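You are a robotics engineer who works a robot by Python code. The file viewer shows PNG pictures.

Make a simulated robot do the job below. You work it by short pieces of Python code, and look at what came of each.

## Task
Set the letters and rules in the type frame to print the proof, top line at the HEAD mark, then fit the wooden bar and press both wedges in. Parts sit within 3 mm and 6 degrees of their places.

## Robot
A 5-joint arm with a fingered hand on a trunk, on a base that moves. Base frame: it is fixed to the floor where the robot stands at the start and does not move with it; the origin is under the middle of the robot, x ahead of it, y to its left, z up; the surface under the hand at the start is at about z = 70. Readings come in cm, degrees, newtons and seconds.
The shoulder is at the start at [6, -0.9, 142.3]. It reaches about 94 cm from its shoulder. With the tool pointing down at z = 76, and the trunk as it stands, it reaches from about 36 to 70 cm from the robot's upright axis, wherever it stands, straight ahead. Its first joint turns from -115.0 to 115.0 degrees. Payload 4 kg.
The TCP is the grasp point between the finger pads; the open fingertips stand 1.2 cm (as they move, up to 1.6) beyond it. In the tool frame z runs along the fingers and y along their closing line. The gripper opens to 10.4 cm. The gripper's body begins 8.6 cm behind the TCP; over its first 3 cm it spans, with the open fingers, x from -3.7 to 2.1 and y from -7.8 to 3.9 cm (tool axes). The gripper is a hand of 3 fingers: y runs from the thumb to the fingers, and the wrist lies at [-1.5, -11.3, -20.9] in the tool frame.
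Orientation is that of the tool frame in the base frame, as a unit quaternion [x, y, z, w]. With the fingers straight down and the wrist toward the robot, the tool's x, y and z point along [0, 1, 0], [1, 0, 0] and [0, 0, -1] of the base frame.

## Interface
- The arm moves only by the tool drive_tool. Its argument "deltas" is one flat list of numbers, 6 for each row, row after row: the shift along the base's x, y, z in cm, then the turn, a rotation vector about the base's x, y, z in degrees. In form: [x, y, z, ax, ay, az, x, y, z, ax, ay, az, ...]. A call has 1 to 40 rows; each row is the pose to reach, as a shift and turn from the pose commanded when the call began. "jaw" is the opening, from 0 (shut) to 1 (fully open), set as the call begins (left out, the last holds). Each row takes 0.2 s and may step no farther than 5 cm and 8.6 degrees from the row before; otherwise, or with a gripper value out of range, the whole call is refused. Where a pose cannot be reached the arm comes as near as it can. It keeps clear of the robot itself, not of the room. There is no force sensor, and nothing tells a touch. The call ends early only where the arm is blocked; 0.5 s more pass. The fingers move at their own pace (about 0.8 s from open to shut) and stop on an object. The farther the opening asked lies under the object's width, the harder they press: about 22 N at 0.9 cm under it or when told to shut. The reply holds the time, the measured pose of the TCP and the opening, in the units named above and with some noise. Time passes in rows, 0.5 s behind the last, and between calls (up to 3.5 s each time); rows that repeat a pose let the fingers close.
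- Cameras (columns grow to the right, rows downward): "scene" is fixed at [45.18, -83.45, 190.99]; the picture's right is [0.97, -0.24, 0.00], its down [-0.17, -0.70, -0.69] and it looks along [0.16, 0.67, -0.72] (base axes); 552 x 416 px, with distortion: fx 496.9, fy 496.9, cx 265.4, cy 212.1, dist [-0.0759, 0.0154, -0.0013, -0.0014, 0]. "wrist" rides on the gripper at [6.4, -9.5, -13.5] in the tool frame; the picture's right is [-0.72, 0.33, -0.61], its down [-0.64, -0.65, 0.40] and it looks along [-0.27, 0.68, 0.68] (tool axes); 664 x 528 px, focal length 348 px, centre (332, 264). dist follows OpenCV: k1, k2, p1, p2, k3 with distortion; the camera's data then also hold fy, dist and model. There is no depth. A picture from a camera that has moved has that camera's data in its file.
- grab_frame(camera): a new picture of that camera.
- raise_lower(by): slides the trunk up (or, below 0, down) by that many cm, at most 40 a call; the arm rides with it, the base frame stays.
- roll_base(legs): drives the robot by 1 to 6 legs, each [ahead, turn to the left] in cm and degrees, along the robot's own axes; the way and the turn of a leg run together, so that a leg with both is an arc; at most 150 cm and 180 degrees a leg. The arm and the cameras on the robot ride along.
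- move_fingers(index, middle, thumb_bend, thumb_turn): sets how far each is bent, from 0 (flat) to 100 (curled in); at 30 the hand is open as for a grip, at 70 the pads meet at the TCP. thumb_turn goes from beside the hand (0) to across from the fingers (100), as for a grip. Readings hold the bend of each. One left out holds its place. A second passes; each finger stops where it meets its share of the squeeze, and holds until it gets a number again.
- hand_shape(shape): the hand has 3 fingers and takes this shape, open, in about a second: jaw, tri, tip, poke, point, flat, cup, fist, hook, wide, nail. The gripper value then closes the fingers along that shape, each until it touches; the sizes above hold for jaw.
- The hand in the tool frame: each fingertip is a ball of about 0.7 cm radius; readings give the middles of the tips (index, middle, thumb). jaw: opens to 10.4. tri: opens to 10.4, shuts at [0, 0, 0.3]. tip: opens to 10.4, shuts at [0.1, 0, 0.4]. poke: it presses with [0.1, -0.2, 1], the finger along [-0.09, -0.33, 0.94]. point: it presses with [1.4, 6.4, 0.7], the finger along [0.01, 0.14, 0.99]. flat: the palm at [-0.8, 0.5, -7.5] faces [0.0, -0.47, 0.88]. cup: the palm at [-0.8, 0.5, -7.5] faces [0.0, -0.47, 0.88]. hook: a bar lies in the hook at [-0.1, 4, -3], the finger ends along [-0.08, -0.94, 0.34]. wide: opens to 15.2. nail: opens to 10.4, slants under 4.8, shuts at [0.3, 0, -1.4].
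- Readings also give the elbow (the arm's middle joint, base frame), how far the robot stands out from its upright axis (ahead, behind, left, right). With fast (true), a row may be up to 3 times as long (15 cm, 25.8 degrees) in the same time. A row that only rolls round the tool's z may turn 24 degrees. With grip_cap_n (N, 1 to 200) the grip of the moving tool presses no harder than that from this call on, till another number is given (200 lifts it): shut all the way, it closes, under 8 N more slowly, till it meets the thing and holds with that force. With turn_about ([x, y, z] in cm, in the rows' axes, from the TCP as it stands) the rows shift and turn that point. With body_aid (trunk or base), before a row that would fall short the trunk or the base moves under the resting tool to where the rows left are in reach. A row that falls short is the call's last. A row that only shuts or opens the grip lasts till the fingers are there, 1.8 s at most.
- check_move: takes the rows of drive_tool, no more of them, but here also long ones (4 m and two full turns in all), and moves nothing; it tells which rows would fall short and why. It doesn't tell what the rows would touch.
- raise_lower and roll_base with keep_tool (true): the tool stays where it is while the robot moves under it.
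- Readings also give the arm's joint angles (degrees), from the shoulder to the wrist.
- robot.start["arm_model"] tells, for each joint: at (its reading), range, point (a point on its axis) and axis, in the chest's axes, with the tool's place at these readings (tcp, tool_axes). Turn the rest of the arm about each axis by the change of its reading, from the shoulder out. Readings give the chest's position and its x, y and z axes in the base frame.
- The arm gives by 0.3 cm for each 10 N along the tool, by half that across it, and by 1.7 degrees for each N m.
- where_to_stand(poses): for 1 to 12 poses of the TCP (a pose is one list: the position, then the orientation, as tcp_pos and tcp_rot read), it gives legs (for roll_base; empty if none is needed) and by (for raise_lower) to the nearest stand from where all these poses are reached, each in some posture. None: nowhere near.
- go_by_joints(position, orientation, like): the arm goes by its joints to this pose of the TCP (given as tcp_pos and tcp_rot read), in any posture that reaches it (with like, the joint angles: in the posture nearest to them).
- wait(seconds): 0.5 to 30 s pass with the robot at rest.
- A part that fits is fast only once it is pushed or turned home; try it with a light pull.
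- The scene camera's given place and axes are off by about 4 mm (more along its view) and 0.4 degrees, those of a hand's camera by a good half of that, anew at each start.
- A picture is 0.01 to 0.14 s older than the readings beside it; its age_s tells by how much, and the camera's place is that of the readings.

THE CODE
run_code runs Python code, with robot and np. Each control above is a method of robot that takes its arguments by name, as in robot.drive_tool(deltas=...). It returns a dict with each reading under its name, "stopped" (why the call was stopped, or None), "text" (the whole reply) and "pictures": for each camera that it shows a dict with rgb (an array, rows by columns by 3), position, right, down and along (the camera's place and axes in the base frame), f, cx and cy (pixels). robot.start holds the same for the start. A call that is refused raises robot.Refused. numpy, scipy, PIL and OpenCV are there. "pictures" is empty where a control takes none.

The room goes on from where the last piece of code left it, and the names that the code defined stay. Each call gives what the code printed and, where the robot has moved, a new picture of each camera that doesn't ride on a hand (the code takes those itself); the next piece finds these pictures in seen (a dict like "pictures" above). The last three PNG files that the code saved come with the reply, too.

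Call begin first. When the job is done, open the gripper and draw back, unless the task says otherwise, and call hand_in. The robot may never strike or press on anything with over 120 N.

Request:
begin()

```text
The code runs in /workdir/runs/start0.
t: 0.0
tcp_pos: [34.82, 2.8, 75.27]
tcp_rot: [0.615, 0.626, 0.378, 0.295]
grip_width: 10.37
shape: jaw
bend: [30.0, 30.0, 30.0, 97.0]
fingertips: [[0.59, 5.77, 0.24], [-1.11, 5.93, 0.45], [0.03, -5.85, 0.17]]
joint angles: [-3.6, 148.4, 0.0, 52.6, 0.0, -115.1, 5.5]
elbow: [20.52, 0.06, 111.42]
trunk travel left (down, up): [-93.6, 5.4]
robot x, y, heading: [0.0, -1.03, -0.0]
stands out: [39.6, 28.6, 32.6, 32.6]
chest position: [-0.1, -0.86, 142.26]
chest axes: [[1.0, -0.0007, 0.0], [0.0007, 1.0, -0.0001], [0.0, 0.0001, 1.0]]
at 0 s; pictures: scene
```

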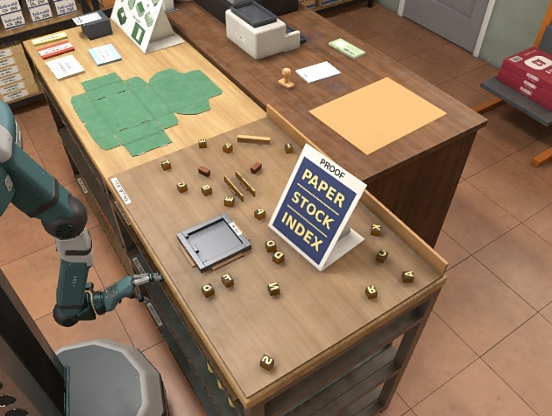

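```python
import numpy as np, cv2
from PIL import Image
print({k:v for k,v in robot.start.items() if k not in('pictures','text')})
p=robot.start['pictures']
for k,v in p.items():
    print(k,{a:b for a,b in v.items() if a!='rgb'})
im=p['scene']['rgb']
Image.fromarray(im[110:400,130:450]).resize((1280,1160),Image.LANCZOS).save('a.png')
r=robot.grab_frame(camera='wrist')
print(r['text'])
w=r['pictures']['wrist']
print({a:b for a,b in w.items() if a!='rgb'})
Image.fromarray(w['rgb']).save('b.png')
```

```text
{'stopped': None, 't': 0.0, 'tcp_pos': [34.82, 2.8, 75.27], 'tcp_rot': [0.615, 0.626, 0.378, 0.295], 'grip_width': 10.37, 'shape': 'jaw', 'bend': [30.0, 30.0, 30.0, 97.0], 'fingertips': [[0.59, 5.77, 0.24], [-1.11, 5.93, 0.45], [0.03, -5.85, 0.17]], 'joint angles': [-3.6, 148.4, 0.0, 52.6, 0.0, -115.1, 5.5], 'elbow': [20.52, 0.06, 111.42], 'trunk travel left (down, up)': [-93.6, 5.4], 'robot x, y, heading': [0.0, -1.03, -0.0], 'stands out': [39.6, 28.6, 32.6, 32.6], 'chest position': [-0.1, -0.86, 142.26], 'chest axes': [[1.0, -0.0007, 0.0], [0.0007, 1.0, -0.0001], [0.0, 0.0001, 1.0]], 'arm_model': {'at': [-3.65, 148.38, 0.0, 52.59, 0.0, -115.08, 5.52], 'range': [[-112.0, 112.0], [-18.0, 155.0], [0.0, 0.0], [2.0, 147.0], [0.0, 0.0], [-115.0, 115.0], [-172.0, 172.0]], 'point': [[6.0, -0.01, -9.99], [6.0, -0.01, 0.01], [11.33, 0.33, -8.66], [20.58, 0.92, -30.85], [20.01, 0.88, -42.79], [11.4, 0.34, -65.3], [18.36, 0.78, -64.8]], 'axis': [[0.0, 0.0001, -1.0], [-0.0636, 0.998, 0.0001], [0.0, 0.0, 0.0], [-0.0636, 0.998, 0.0001], [0.0, 0.0, 0.0], [-0.0636, 0.998, 0.0001], [0.9954, 0.0635, 0.0717]], 'slides': [False, False, False, False, False, False, False], 'tcp': [34.95, 3.69, -66.97], 'tool_axes': [[-0.0702, 0.9929, 0.096], [0.5471, -0.0422, 0.836], [0.8341, 0.1112, -0.5402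]]}}
scene {'position': array([ 45.18, -83.45, 190.99]), 'right': array([ 0.9714, -0.2373,  0.    ]), 'down': array([-0.1713, -0.7014, -0.6918]), 'along': array([ 0.1641,  0.6721, -0.7221]), 'f': 496.9, 'cx': 265.4, 'cy': 212.1, 'fy': 496.9, 'dist': array([-0.0759,  0.0154, -0.0013, -0.0014,  0.    ]), 'model': 'radial', 'age_s': 0.055}
wrist {'position': array([18.06,  8.05, 75.32]), 'right': array([-0.2835, -0.795 ,  0.5362]), 'down': array([ 0.0246, -0.565 , -0.8247]), 'along': array([ 0.9586, -0.2207,  0.1797]), 'f': 348.4, 'cx': 332.0, 'cy': 264.0, 'age_s': 0.026}
taken
{'position': array([18.06,  8.05, 75.32]), 'right': array([-0.2835, -0.795 ,  0.5362]), 'down': array([ 0.0246, -0.565 , -0.8247]), 'along': array([ 0.9586, -0.2207,  0.1797]), 'f': 348.4, 'cx': 332.0, 'cy': 264.0, 'age_s': 0.026}
at 0 s; pictures: a.png, b.png
```

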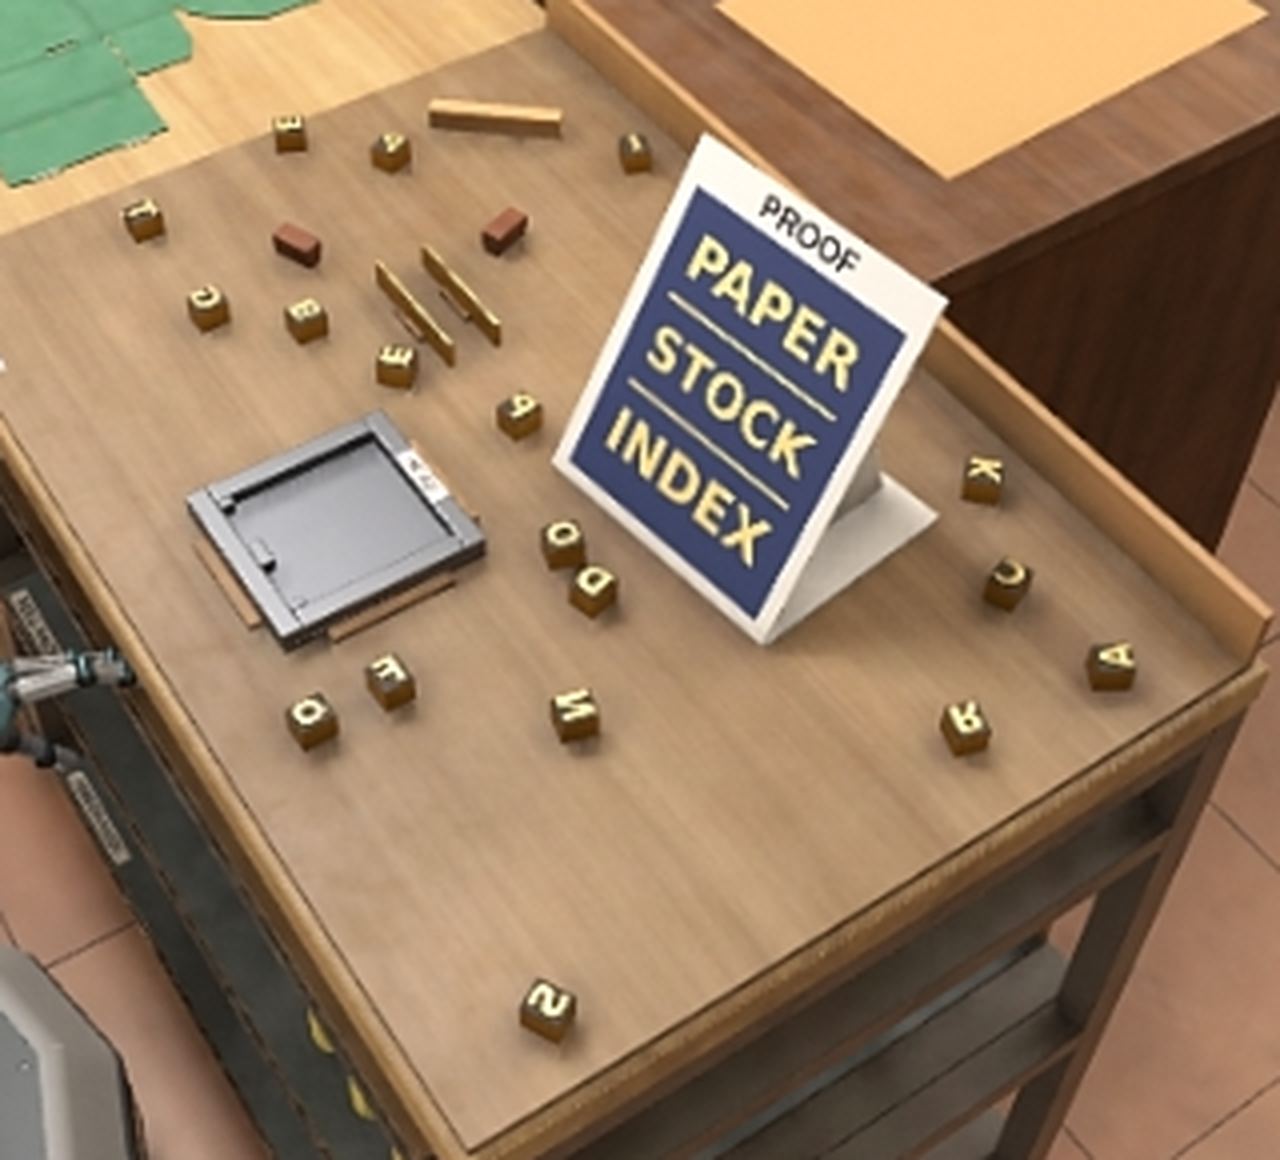

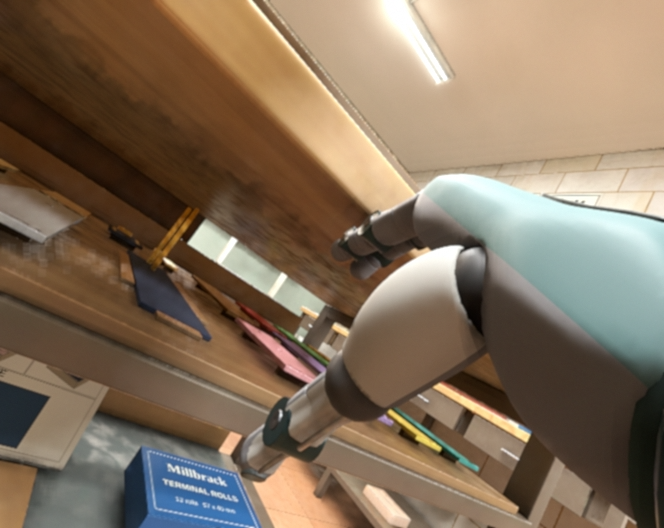

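```python
from scipy.spatial.transform import Rotation as Rot
def ray(c,u,v):
    if 'dist' in c and c['dist'] is not None:
        K=np.array([[c['f'],0,c['cx']],[0,c.get('fy',c['f']),c['cy']],[0,0,1]])
        x,y=cv2.undistortPoints(np.array([[[u,v]]],float),K,np.array(c['dist'],float))[0,0]
    else:
        x,y=(u-c['cx'])/c['f'],(v-c['cy'])/c['f']
    d=x*np.array(c['right'])+y*np.array(c['down'])+np.array(c['along'])
    return d/np.linalg.norm(d)
def onz(c,u,v,z):
    d=ray(c,u,v);o=np.array(c['position']);return o+d*(z-o[2])/d[2]
def proj(c,P):
    P=np.atleast_2d(np.array(P,float))-np.array(c['position'])
    X=np.stack([P@c['right'],P@c['down'],P@c['along']],1)
    x=X[:,0]/X[:,2];y=X[:,1]/X[:,2]
    if 'dist' in c and c['dist'] is not None:
        k1,k2,p1,p2,k3=c['dist'];r2=x*x+y*y;k=1+k1*r2+k2*r2**2+k3*r2**3
        x,y=x*k+2*p1*x*y+p2*(r2+2*x*x),y*k+p1*(r2+2*y*y)+2*p2*x*y
    return np.stack([x*c['f']+c['cx'],y*c.get('fy',c['f'])+c['cy']],1)
S0=robot.start['pictures']['scene']
def s4(x,y): return (130+(x+.5)/4-.5,110+(y+.5)/4-.5)
n=np.cross(ray(w,255,0),ray(w,415,192))
for uv in [s4(0,410),s4(470,1150),s4(200,735)]:
    d=ray(S0,*uv);t=(w['position']-S0['position'])@n/(d@n);print(S0['position']+t*d)
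for z in (80,85,90):
    print(z,[onz(S0,*s4(*uv),z).round(1) for uv in [(0,410),(470,1150),(1255,665),(548,30),(330,520)]])
```

```text
[30.26074025 23.79065553 85.92069301]
[ 51.95467326 -39.0801293   86.30415384]
[41.11338211 -8.32044698 85.9785405 ]
80 [array([29.4, 29.8, 80. ]), array([ 52.4, -36.4,  80. ]), array([112.7, -15.8,  80. ]), array([82.7, 68.2, 80. ]), array([52.5, 12.7, 80. ])]
85 [array([30.1, 24.7, 85. ]), array([ 52. , -38.5,  85. ]), array([109.7, -18.9,  85. ]), array([81. , 61.4, 85. ]), array([52.2,  8.3, 85. ])]
90 [array([30.8, 19.6, 90. ]), array([ 51.7, -40.6,  90. ]), array([106.6, -21.9,  90. ]), array([79.3, 54.6, 90. ]), array([51.9,  4. , 90. ])]
at 0 s; pictures: none, as the robot has not moved
```

```python
AM=robot.start['arm_model']
JI=[0,1,3,5,6]
AT=np.array(AM['at'])[JI];PT=np.array(AM['point'])[JI];AX=np.array(AM['axis'])[JI];AX/=np.linalg.norm(AX,axis=1)[:,None]
RNG=np.array(AM['range'])[JI]
R0=Rot.from_matrix(np.array(AM['tool_axes']).T).as_matrix();P0=np.array(AM['tcp'])
ST=dict(robot.start)
def upd(r):
    global ST
    for k,v in r.items():
        if k not in('pictures',): ST[k]=v
    return r
def chest(st=None):
    st=st or ST
    return np.array(st['chest position']),np.array(st['chest axes']).T
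def fkc(q):
    R=R0.copy();p=P0.copy()
    for i in range(4,-1,-1):
        M=Rot.from_rotvec(AX[i]*np.radians(q[i]-AT[i])).as_matrix()
        p=M@(p-PT[i])+PT[i];R=M@R
    return p,R
def fk(q,ch=None):
    c,C=ch or chest();p,R=fkc(q);return c+C@p,C@R
def curq(): return np.array(ST['joint angles'])[JI]
def cur(): return np.array(ST['tcp_pos']),Rot.from_quat(ST['tcp_rot']).as_matrix()
print(fk(curq()),cur())
print('roll axis in tool',R0.T@AX[4],'pt',R0.T@(PT[4]-P0),'wrist',R0.T@(PT[3]-P0))
def rows_from(poses,base=None):
    p0,Rr=base or cur();out=[]
    for p,R in poses:
        out+=list(p-p0)+list(np.degrees(Rot.from_matrix(R@Rr.T).as_rotvec()))
    return [float(round(x,3)) for x in out]
q0=curq();q1=q0.copy();q1[0]=40
poses=[fk(q0+(q1-q0)*t) for t in np.linspace(0,1,9)[1:]]
print([p.round(1) for p,R in poses])
print(robot.check_move(deltas=rows_from(poses))['text'])
```

```text
(array([34.82685151,  2.77059598, 75.28457213]), array([[-0.06858423,  0.54714407,  0.83422423],
       [ 0.99305684, -0.04266776,  0.10962694],
       [ 0.09557616,  0.83595031, -0.54041862]])) (array([34.82,  2.8 , 75.27]), array([[-0.0695093 ,  0.54695453,  0.83427166],
       [ 0.99299007, -0.04220758,  0.1104049 ],
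       [ 0.09559904,  0.83609764, -0.5401866 ]]))
roll axis in tool [7.15710507e-05 6.01833503e-01 7.98621581e-01] pt [ -1.51660602  -7.13924439 -15.33415129] wrist [ -1.51300396 -11.34640102 -20.91850623]
[array([35. ,  0. , 75.3]), array([35. , -2.8, 75.3]), array([34.7, -5.5, 75.3]), array([34.1, -8.2, 75.3]), array([ 33.3, -10.9,  75.3]), array([ 32.2, -13.4,  75.3]), array([ 30.9, -15.9,  75.3]), array([ 29.4, -18.2,  75.3])]
every row is in reach
fingertips at the last pose, as now bent (base frame): [[32.2, -20.3, 80.1], [31.2, -21.7, 79.9], [27.5, -15.9, 70.3]]
at 0 s; pictures: scene
```

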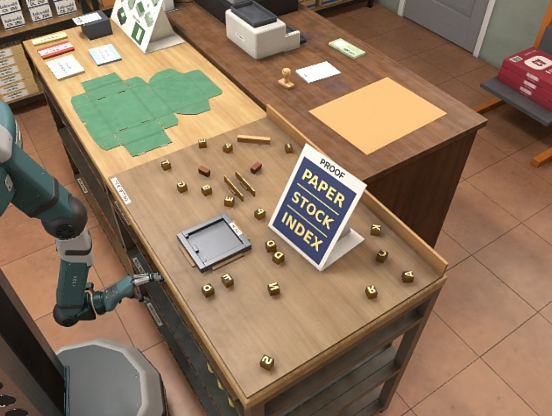

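```python
from scipy.optimize import least_squares
def brief(r):
    print('t',r.get('t'),'stop',r.get('stopped'),'tcp',r.get('tcp_pos'),'w',r.get('grip_width'),'q',np.array(r['joint angles'])[JI],'base',r.get('robot x, y, heading'),'chestz',r['chest position'][2])
def densify(qs,ch=None,dp=4.0,da=7.5):
    out=[]
    for a,b in zip(qs[:-1],qs[1:]):
        a=np.array(a,float);b=np.array(b,float);n=1
        while True:
            ps=[fk(a+(b-a)*t,ch) for t in np.linspace(0,1,n+1)]
            ok=all(np.linalg.norm(u[0]-v[0])<=dp and np.degrees(Rot.from_matrix(u[1]@v[1].T).magnitude())<=da for u,v in zip(ps[:-1],ps[1:]))
            if ok:break
            n+=1
        out+=ps[1:]
    return out
q0=curq();q1=q0.copy();q1[0]=45
r=upd(robot.drive_tool(deltas=rows_from(densify([q0,q1]))));brief(r);print(r['text'])
for q2 in ([45,120,100,-100,5],[45,100,120,-90,0],[45,85,125,-67,0],[45,75,125,-57,0]):
    print(q2,fk(np.array(q2,float))[0].round(1))
```

```text
t 1.9 stop None tcp [28.0, -20.15, 75.32] w 10.37 q [  44.7  148.6   52.3 -115.1    5.7] base [0.0, -1.03, -0.0] chestz 142.26
t: 1.9
tcp_pos: [28.0, -20.15, 75.32]
tcp_rot: [0.817, 0.319, 0.226, 0.424]
grip_width: 10.37
shape: jaw
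bend: [30.0, 30.0, 30.0, 97.0]
fingertips: [[0.59, 5.77, 0.24], [-1.11, 5.93, 0.45], [0.03, -5.85, 0.17]]
joint angles: [44.7, 148.6, 0.0, 52.3, 0.0, -115.1, 5.7]
elbow: [16.59, -11.06, 111.56]
joints allow a turn about the tool's z of: [0.0, 0.0]
trunk travel left (down, up): [-93.6, 5.4]
robot x, y, heading: [0.0, -1.03, -0.0]
stands out: [31.5, 28.6, 32.6, 32.6]
chest position: [-0.09, -0.88, 142.26]
chest axes: [[1.0, -0.0007, -0.0001], [0.0007, 1.0, 0.0], [0.0001, 0.0, 1.0]]
[45, 120, 100, -100, 5] [ 25.8 -18.2  77.8]
[45, 100, 120, -90, 0] [ 27.2 -20.1  85.3]
[45, 85, 125, -67, 0] [ 28.9 -21.8  88. ]
[45, 75, 125, -57, 0] [ 32.8 -25.6  91.9]
at 2 s; pictures: scene
```

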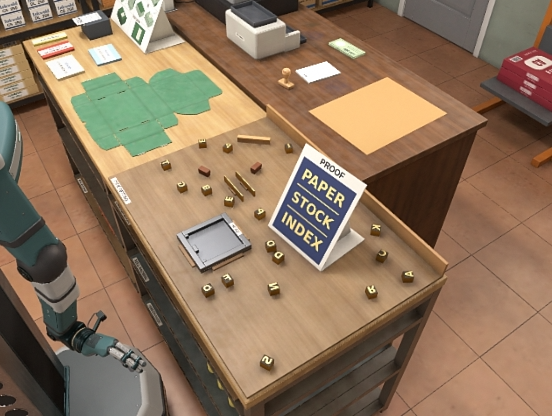

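```python
def ikp(p,psum,roll,ch=None,q0=None):
    c,C=ch or chest();pc=C.T@(np.array(p,float)-c)
    az=-np.degrees(np.arctan2(pc[1],pc[0]-6))
    f=lambda x: fkc([x[0],x[1],x[2],psum-x[1]-x[2],roll])[0]-pc
    s=least_squares(f,[az,60,100] if q0 is None else q0[:3],bounds=([-112,-18,2],[112,155,147]))
    x=s.x;q=np.array([x[0],x[1],x[2],psum-x[1]-x[2],roll]);e=np.linalg.norm(s.fun)
    if abs(q[3])>115:e+=abs(q[3])-115
    return q,e
def movej(qs,jaw=None,**k):
    ps=densify([curq()]+list(qs));r=None
    while ps:
        kw=dict(k)
        if jaw is not None:kw['jaw']=jaw
        r=upd(robot.drive_tool(deltas=rows_from(ps[:40]),**kw));ps=ps[40:]
        if r['stopped']:break
    brief(r);return r
qa=np.array([45,120,100,-100,3.]);qb=np.array([45,85,125,-67,0.])
qc,e=ikp([37,-30,108],143,0);print(qc,e)
ps=densify([curq(),qa,qb,qc]);print([p.round(0) for p,R in ps])
print(robot.check_move(deltas=rows_from(ps))['text'])
r=movej([qa,qb,qc])
```

```text
[ 45.10384503  43.70580965 134.14543189 -34.85124154   0.        ] 3.6404482152219934e-14
[array([ 28., -20.,  75.]), array([ 28., -20.,  75.]), array([ 28., -20.,  75.]), array([ 27., -19.,  76.]), array([ 26., -18.,  78.]), array([ 27., -20.,  80.]), array([ 28., -21.,  82.]), array([ 29., -22.,  85.]), array([ 29., -22.,  88.]), array([ 31., -24.,  90.]), array([ 32., -25.,  93.]), array([ 34., -27.,  96.]), array([ 35., -28.,  99.]), array([ 36., -29., 102.]), array([ 36., -29., 105.]), array([ 37., -30., 108.])]
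every row is in reach
fingertips at the last pose, as now bent (base frame): [[41.4, -33.7, 107.7], [40.3, -35.0, 107.6], [32.7, -25.9, 107.8]]
t 5.6 stop None tcp [36.78, -30.11, 108.13] w 10.41 q [ 45.6  43.4 134.5 -34.6  -0.6] base [0.0, -1.03, -0.0] chestz 142.26
at 6 s; pictures: scene
```

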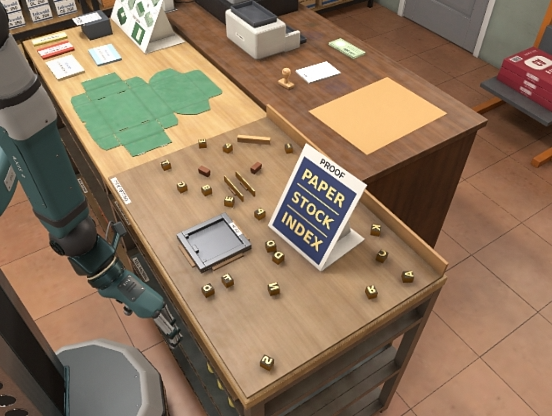

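```python
VIEWS={}
def grab(name,save=True,scale=2):
    r=robot.grab_frame(camera='wrist');c=r['pictures']['wrist'];VIEWS[name]=c
    if save: Image.fromarray(c['rgb']).resize((664*scale,528*scale),Image.LANCZOS).save(name+'.png')
    return c
for uv in [(555,462),(765,643),(935,515)]: print(onz(S0,*s4(*uv),86).round(1))
q,e=ikp([50,2,102],165,0);print(q,e)
qm=q.copy();qm[0]=40
r=movej([qm,q])
c=grab('v1');print(c['position'],c['along'])
```

```text
[68.6  9.1 86. ]
[78.2 -9.9 86. ]
[93.2 -2.1 86. ]
[ -1.82384922  53.8734597  112.67834978  -1.55180947   0.        ] 3.5596458096434965e-14
t 8.5 stop None tcp [50.08, 2.26, 101.95] w 10.41 q [ -2.1  54.  112.8  -2.    0.2] base [0.0, -1.03, -0.0] chestz 142.26
[ 46.17   8.45 118.15] [ 0.3905 -0.256  -0.8843]
at 8 s; pictures: scene, v1.png
```

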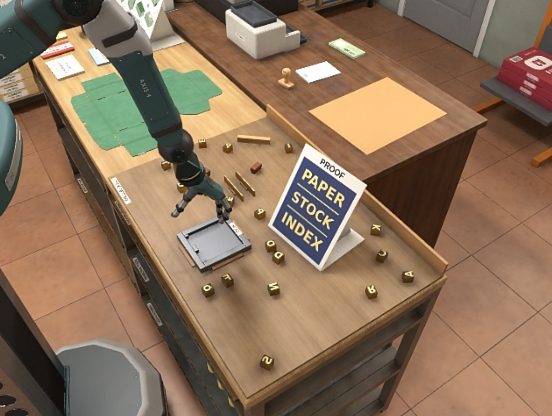

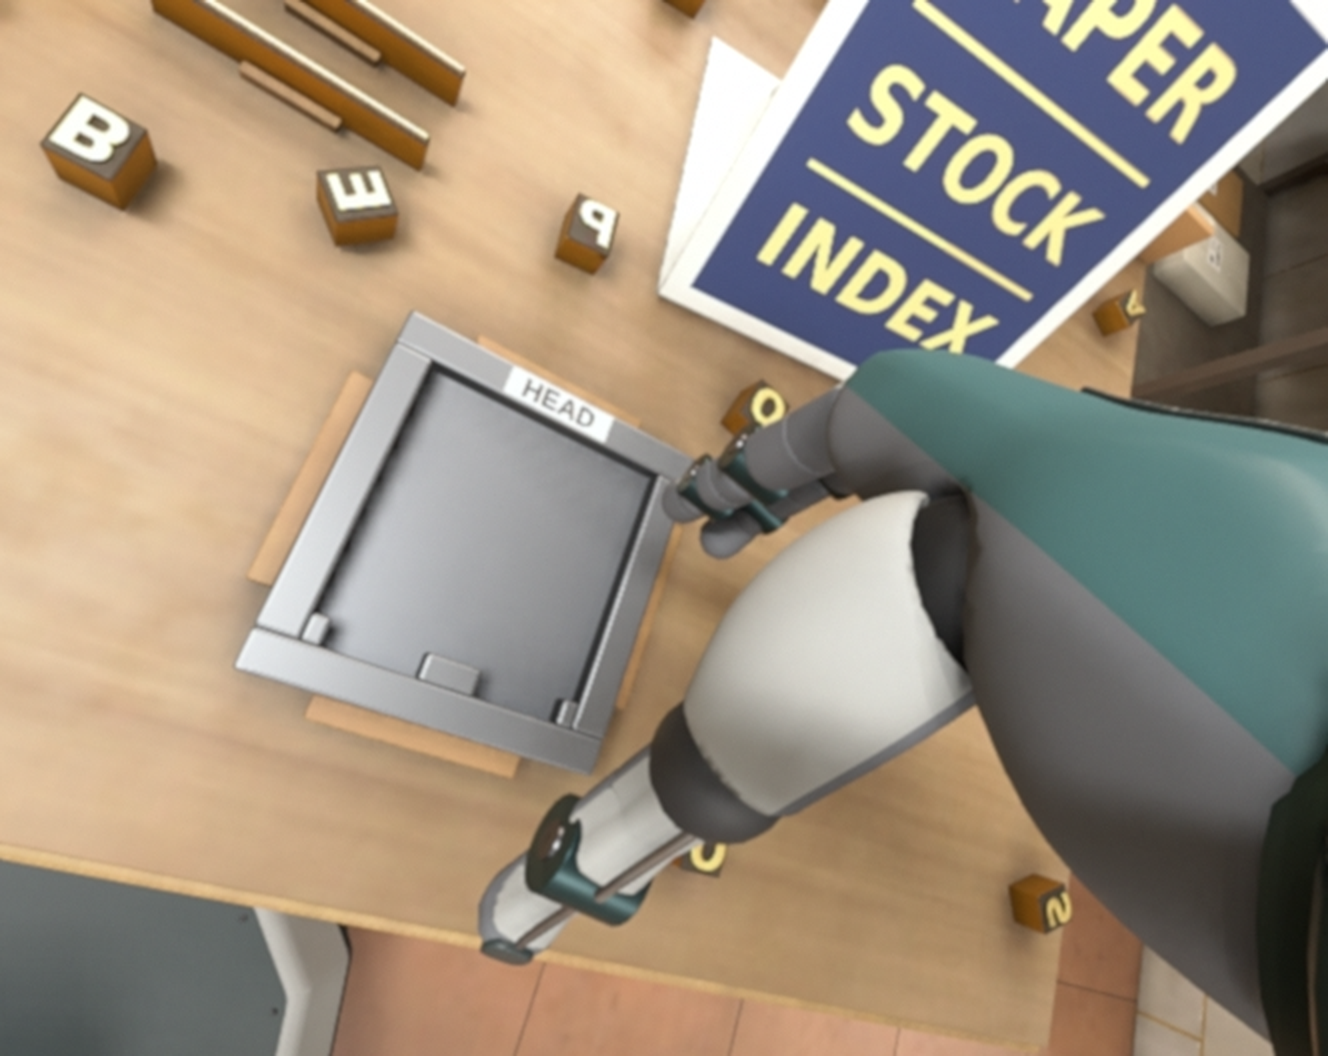

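```python
for nm,p in [('v2',[47,18,102]),('v3',[60,28,103])]:
    q,e=ikp(p,170,0);print(q,e)
    r=movej([q]);c=grab(nm)
```

```text
[-22.79255367  55.56819627 106.4911354    7.94066833   0.        ] 3.709141974507642e-14
t 9.9 stop None tcp [46.94, 17.82, 101.88] w 10.41 q [-22.6  55.6 106.9   7.4  -0.2] base [0.0, -1.03, -0.0] chestz 142.26
[-26.70022541  71.15831967  64.7882834   34.05339693   0.        ] 3.197442310920451e-14
t 11.3 stop None tcp [59.99, 28.21, 103.1] w 10.41 q [-26.8  71.1  64.7  34.4   0.2] base [0.0, -1.03, -0.0] chestz 142.26
at 11 s; pictures: scene, v2.png, v3.png
```

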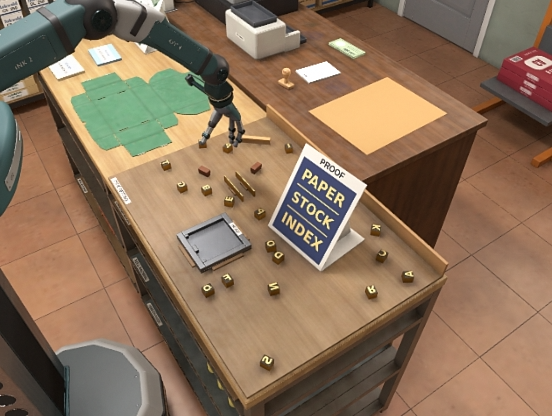

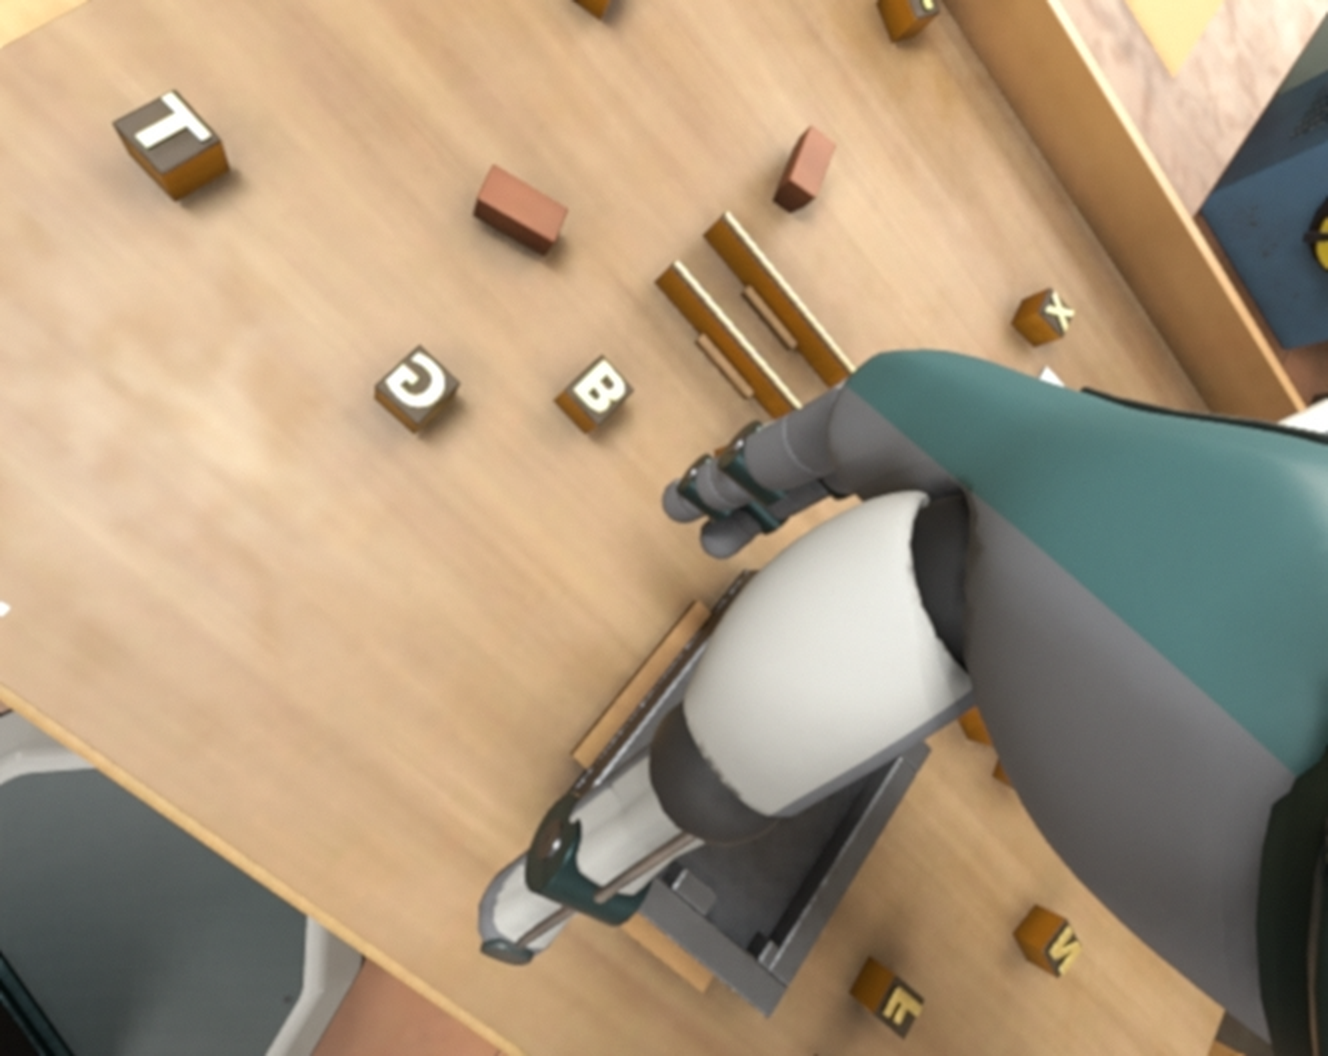

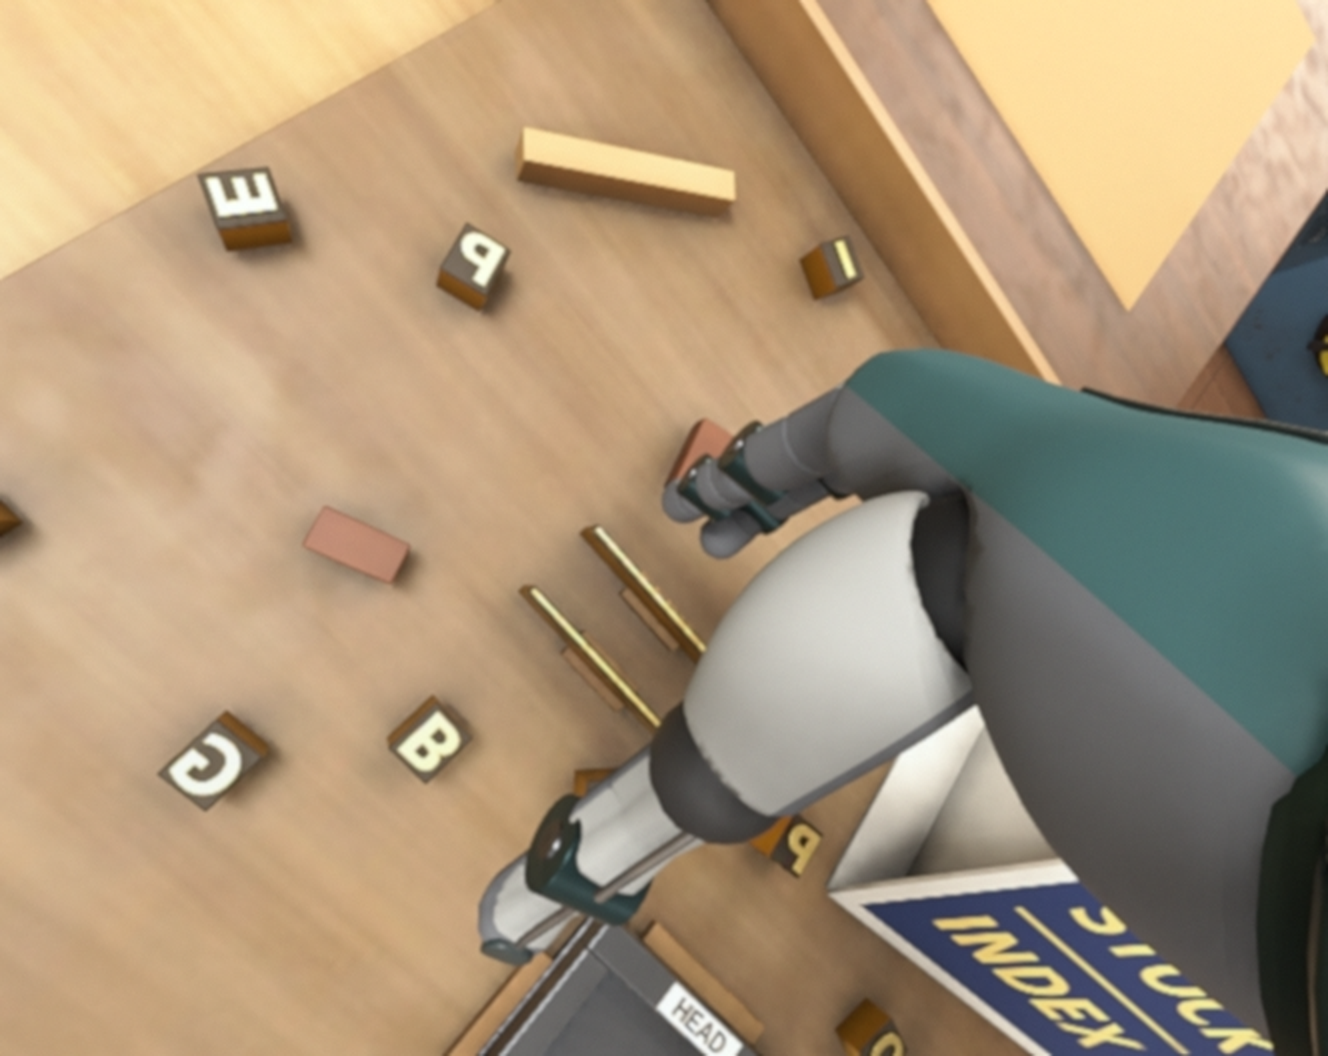

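```python
q,e=ikp([48,2,105],165,0);r=movej([q])
for nm,p,ps_ in [('v4',[53,-13,100],170),('v5',[62,-33,101],165)]:
    q,e=ikp(p,ps_,0);print(q,e)
    r=movej([q]);c=grab(nm)
```

```text
t 13.3 stop None tcp [48.27, 1.52, 105.03] w 10.41 q [ -1.5  47.8 118.7  -1.6  -0.4] base [0.0, -1.03, -0.0] chestz 142.26
[16.14916874 61.0884751  97.39677545 11.51474945  0.        ] 3.6404482152219934e-14
t 14.7 stop None tcp [53.14, -12.63, 99.79] w 10.41 q [15.8 61.3 97.4 11.4  0.5] base [0.0, -1.03, -0.0] chestz 142.27
[31.08095681 76.33259336 57.79344259 30.87396405  0.        ] 2.4675380464863873e-13
t 16.4 stop None tcp [61.7, -32.85, 101.11] w 10.41 q [31.2 75.5 59.4 30.1 -0.1] base [0.0, -1.03, -0.0] chestz 142.26
at 16 s; pictures: scene, v4.png, v5.png
```

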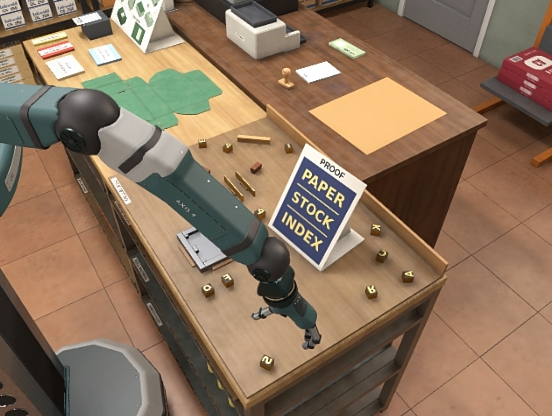

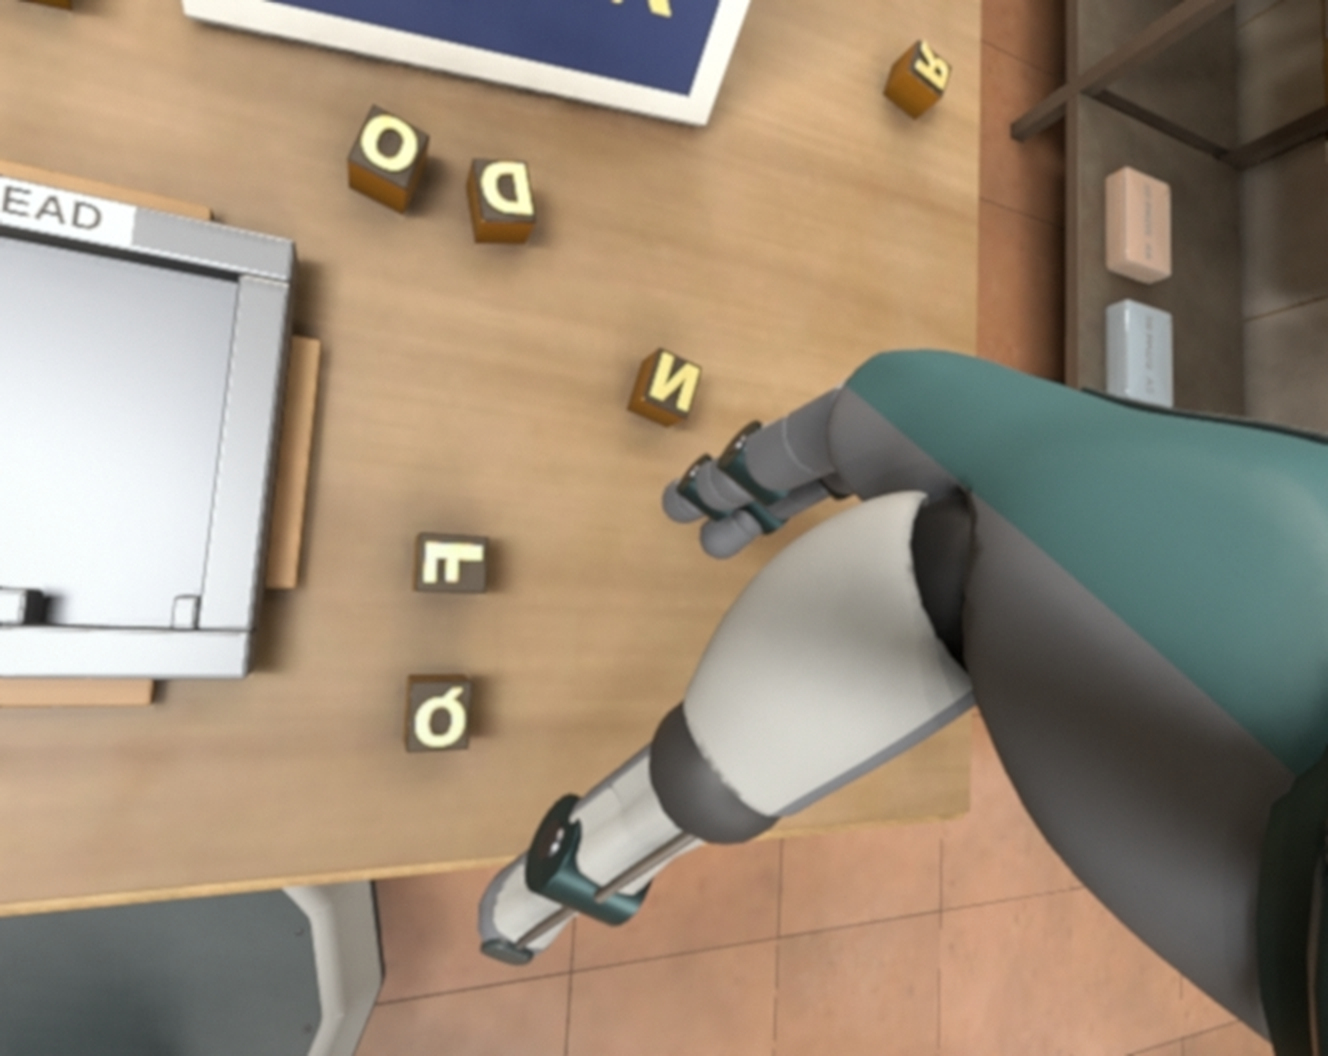

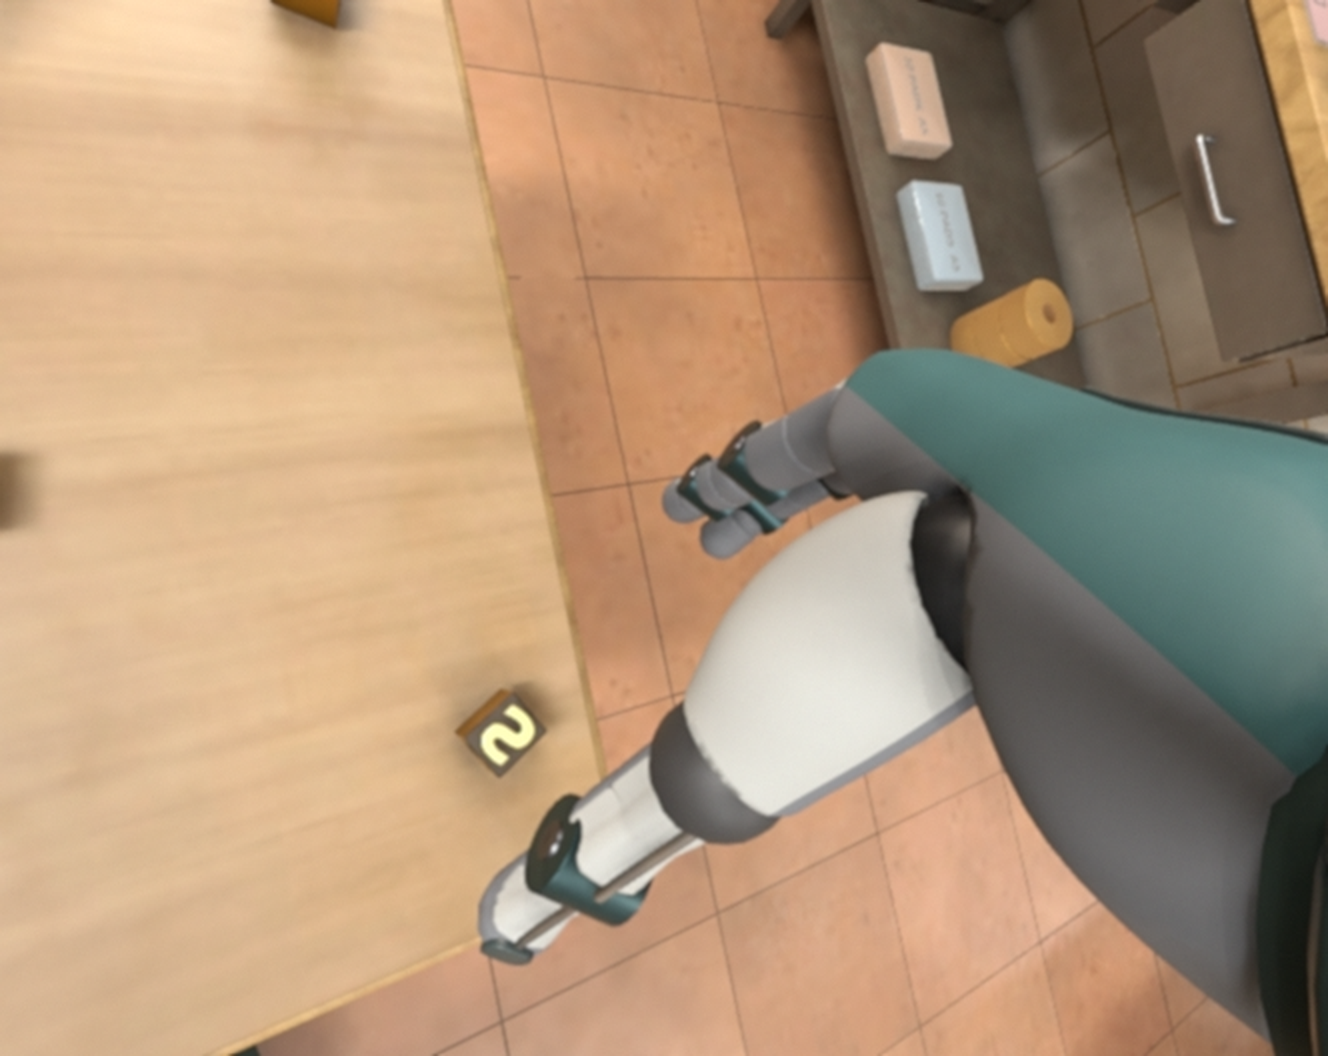

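```python
import time,os
print(os.cpu_count())
q,e=ikp([50,-10,104],170,0);r=movej([q])
for b in (40,50,60,66):
    r=upd(robot.move_fingers(index=b,middle=b,thumb_bend=b));print(b,r['bend'],r['fingertips'],r['grip_width'])
r=upd(robot.move_fingers(thumb_bend=30))
for b in (75,80,85,90,100):
    r=upd(robot.move_fingers(index=b,middle=b));print(b,r['bend'],r['fingertips'])
r=upd(robot.move_fingers(index=30,middle=30))
for b in (0,15,80,100):
    r=upd(robot.move_fingers(thumb_bend=b));print(b,r['bend'],r['fingertips'][2])
for b in (30,50,70):
  for t in (60,20):
    r=upd(robot.move_fingers(thumb_bend=b,thumb_turn=t));print(b,t,r['bend'],r['fingertips'][2])
r=upd(robot.hand_shape(shape='jaw'));print(r['bend'],r['fingertips'])
```

```text
2
t 18.5 stop None tcp [50.04, -10.26, 104.33] w 10.41 q [ 13.9  52.  108.8   8.9  -0.2] base [0.0, -1.03, -0.0] chestz 142.26
40 [39.0, 40.0, 41.0, 97.0] [[0.61, 4.7, 0.44], [-1.17, 4.62, 0.43], [0.28, -4.79, 0.41]] 7.94
50 [50.0, 50.0, 50.0, 98.0] [[0.57, 3.32, 0.39], [-1.06, 3.39, 0.42], [0.4, -3.55, 0.27]] 5.25
60 [60.0, 60.0, 59.0, 98.0] [[0.62, 1.97, 0.45], [-1.08, 1.96, 0.43], [0.58, -2.17, 0.24]] 2.66
66 [66.0, 66.0, 67.0, 98.0] [[0.6, 1.19, 0.42], [-1.06, 1.29, 0.4], [0.54, -1.43, 0.42]] 1.11
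75 [75.0, 75.0, 35.0, 98.0] [[0.46, -0.38, -0.27], [-1.08, -0.29, -0.57], [0.01, -5.95, 0.02]]
80 [80.0, 80.0, 35.0, 98.0] [[0.5, -1.2, -1.41], [-1.01, -0.9, -1.56], [0.01, -5.95, 0.02]]
85 [85.0, 85.0, 34.0, 100.0] [[0.4, -1.62, -2.66], [-1.0, -1.31, -2.83], [0.01, -5.95, 0.02]]
90 [90.0, 90.0, 34.0, 100.0] [[0.38, -1.56, -3.75], [-1.04, -1.41, -3.89], [0.01, -5.95, 0.02]]
100 [96.0, 99.0, 34.0, 100.0] [[0.39, -1.19, -5.1], [-1.09, -0.92, -5.58], [0.01, -5.95, 0.02]]
0 [71.0, 49.0, 5.0, 97.0] [-0.23, -7.59, -0.63]
15 [53.0, 32.0, 18.0, 97.0] [-0.09, -7.07, -0.27]
80 [35.0, 30.0, 81.0, 98.0] [0.85, 0.6, -0.25]
100 [30.0, 30.0, 100.0, 78.0] [0.72, 3.41, -2.87]
30 60 [30.0, 30.0, 32.0, 54.0] [4.77, -2.51, -0.13]
30 20 [30.0, 30.0, 30.0, 34.0] [8.78, -4.87, -3.76]
50 60 [30.0, 30.0, 44.0, 36.0] [6.91, -3.07, -1.92]
50 20 [30.0, 30.0, 39.0, 21.0] [9.36, -2.03, -4.79]
70 60 [30.0, 30.0, 78.0, 33.0] [6.44, 0.19, -2.18]
70 20 [30.0, 30.0, 76.0, 23.0] [7.89, 0.79, -3.8]
[30.0, 30.0, 33.0, 95.0] [[0.58, 5.74, 0.26], [-1.09, 5.95, 0.37], [0.32, -5.86, 0.16]]
at 44 s; pictures: scene
```

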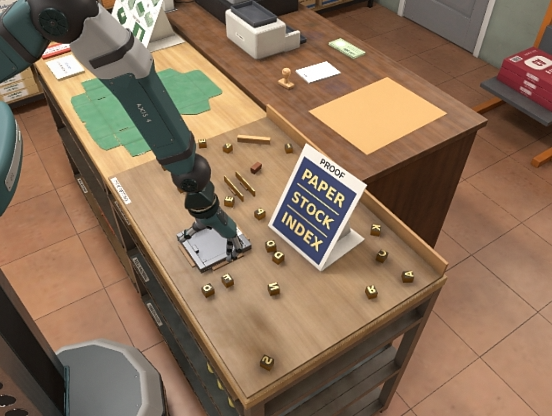

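```python
def grab(name,save=True,scale=2,n=1):
    cs=[robot.grab_frame(camera='wrist') for i in range(n)]
    c=dict(cs[0]['pictures']['wrist'])
    if n>1:
        c['rgb']=np.mean([x['pictures']['wrist']['rgb'] for x in cs],0).round().astype(np.uint8)
        for k in('position','right','down','along'):c[k]=np.mean([x['pictures']['wrist'][k] for x in cs],0)
    c['st']={k:ST[k] for k in('tcp_pos','tcp_rot','fingertips','robot x, y, heading','joint angles')}
    VIEWS[name]=c
    if save: Image.fromarray(c['rgb']).resize((664*scale,528*scale),Image.LANCZOS).save(name+'.png')
    return c
r=robot.grab_frame(camera='wrist');print(r.keys())
a=[robot.grab_frame(camera='wrist')['pictures']['wrist'] for i in range(4)]
print([x['position'] for x in a],[x['along'] for x in a],np.std(a[0]['rgb'].astype(float)-a[1]['rgb']))
L=[([50,-2,97],175,0),([50,0,97],180,40),([47,6,98],180,80),([46,14,98],180,125),([56,4,98],180,-40),([57,10,98],180,-85),([53,4,100],145,0),([52,12,100],170,0),([55,20,98],175,-50),([50,20,98],175,40)]
for i,(p,ps_,ro) in enumerate(L):
    q,e=ikp(p,ps_,ro)
    if e>.01:print('skip',i,e);continue
    r=movej([q]);upd(robot.wait(seconds=0.5));grab('c%d'%i,save=False)
m=np.vstack([np.hstack([VIEWS['c%d'%(3*j+i)]['rgb'] for i in range(3)]) for j in range(3)])
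Image.fromarray(m).save('m.png')
```

```text
dict_keys(['stopped', 'text', 'taken', 'pictures'])
[array([ 49.46,  -3.57, 120.51]), array([ 49.46,  -3.57, 120.51]), array([ 49.46,  -3.57, 120.51]), array([ 49.46,  -3.57, 120.51])] [array([ 0.2288, -0.3338, -0.9144]), array([ 0.2288, -0.3338, -0.9144]), array([ 0.2288, -0.3338, -0.9144]), array([ 0.2288, -0.3338, -0.9144])] 1.1622742287565806
t 45.1 stop None tcp [50.11, -2.23, 96.3] w 10.33 q [ 3.4 64.9 99.3 10.8 -0.1] base [0.0, -1.03, -0.0] chestz 142.33
t 47.2 stop None tcp [49.73, 0.15, 97.25] w 10.33 q [  3.1  63.7 100.6  15.5  40.2] base [0.0, -1.03, -0.0] chestz 142.15
t 49.1 stop None tcp [46.95, 5.99, 98.03] w 10.33 q [ -4.5  60.  111.1   8.9  79.9] base [0.0, -1.03, -0.0] chestz 142.15
t 50.9 stop None tcp [46.18, 14.09, 98.1] w 10.33 q [-17.8  59.4 112.9   7.7 125.3] base [0.0, -1.03, -0.0] chestz 142.15
t 56.0 stop None tcp [55.97, 3.98, 98.07] w 10.33 q [ -6.9  69.8  80.2  30.2 -40.2] base [0.0, -1.03, -0.0] chestz 142.15
t 58.6 stop None tcp [56.89, 9.96, 98.03] w 10.33 q [-15.9  69.4  81.6  28.8 -85.5] base [0.0, -1.03, -0.0] chestz 142.15
t 62.2 stop None tcp [53.1, 3.97, 99.98] w 10.33 q [ -4.2  59.2 117.9 -32.3   0.3] base [0.0, -1.03, -0.0] chestz 142.15
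t 64.0 stop None tcp [51.98, 11.95, 99.81] w 10.33 q [-13.8  60.8  98.9  10.4  -0.3] base [0.0, -1.03, -0.0] chestz 142.15
t 66.6 stop None tcp [55.01, 20.17, 98.09] w 10.33 q [-25.1  70.1  78.8  26.2 -49.9] base [0.0, -1.03, -0.0] chestz 142.15
t 70.2 stop None tcp [50.01, 19.86, 97.94] w 10.33 q [-21.4  64.5  95.2  15.1  39.9] base [0.0, -1.03, -0.0] chestz 142.15
at 71 s; pictures: scene, m.png
```

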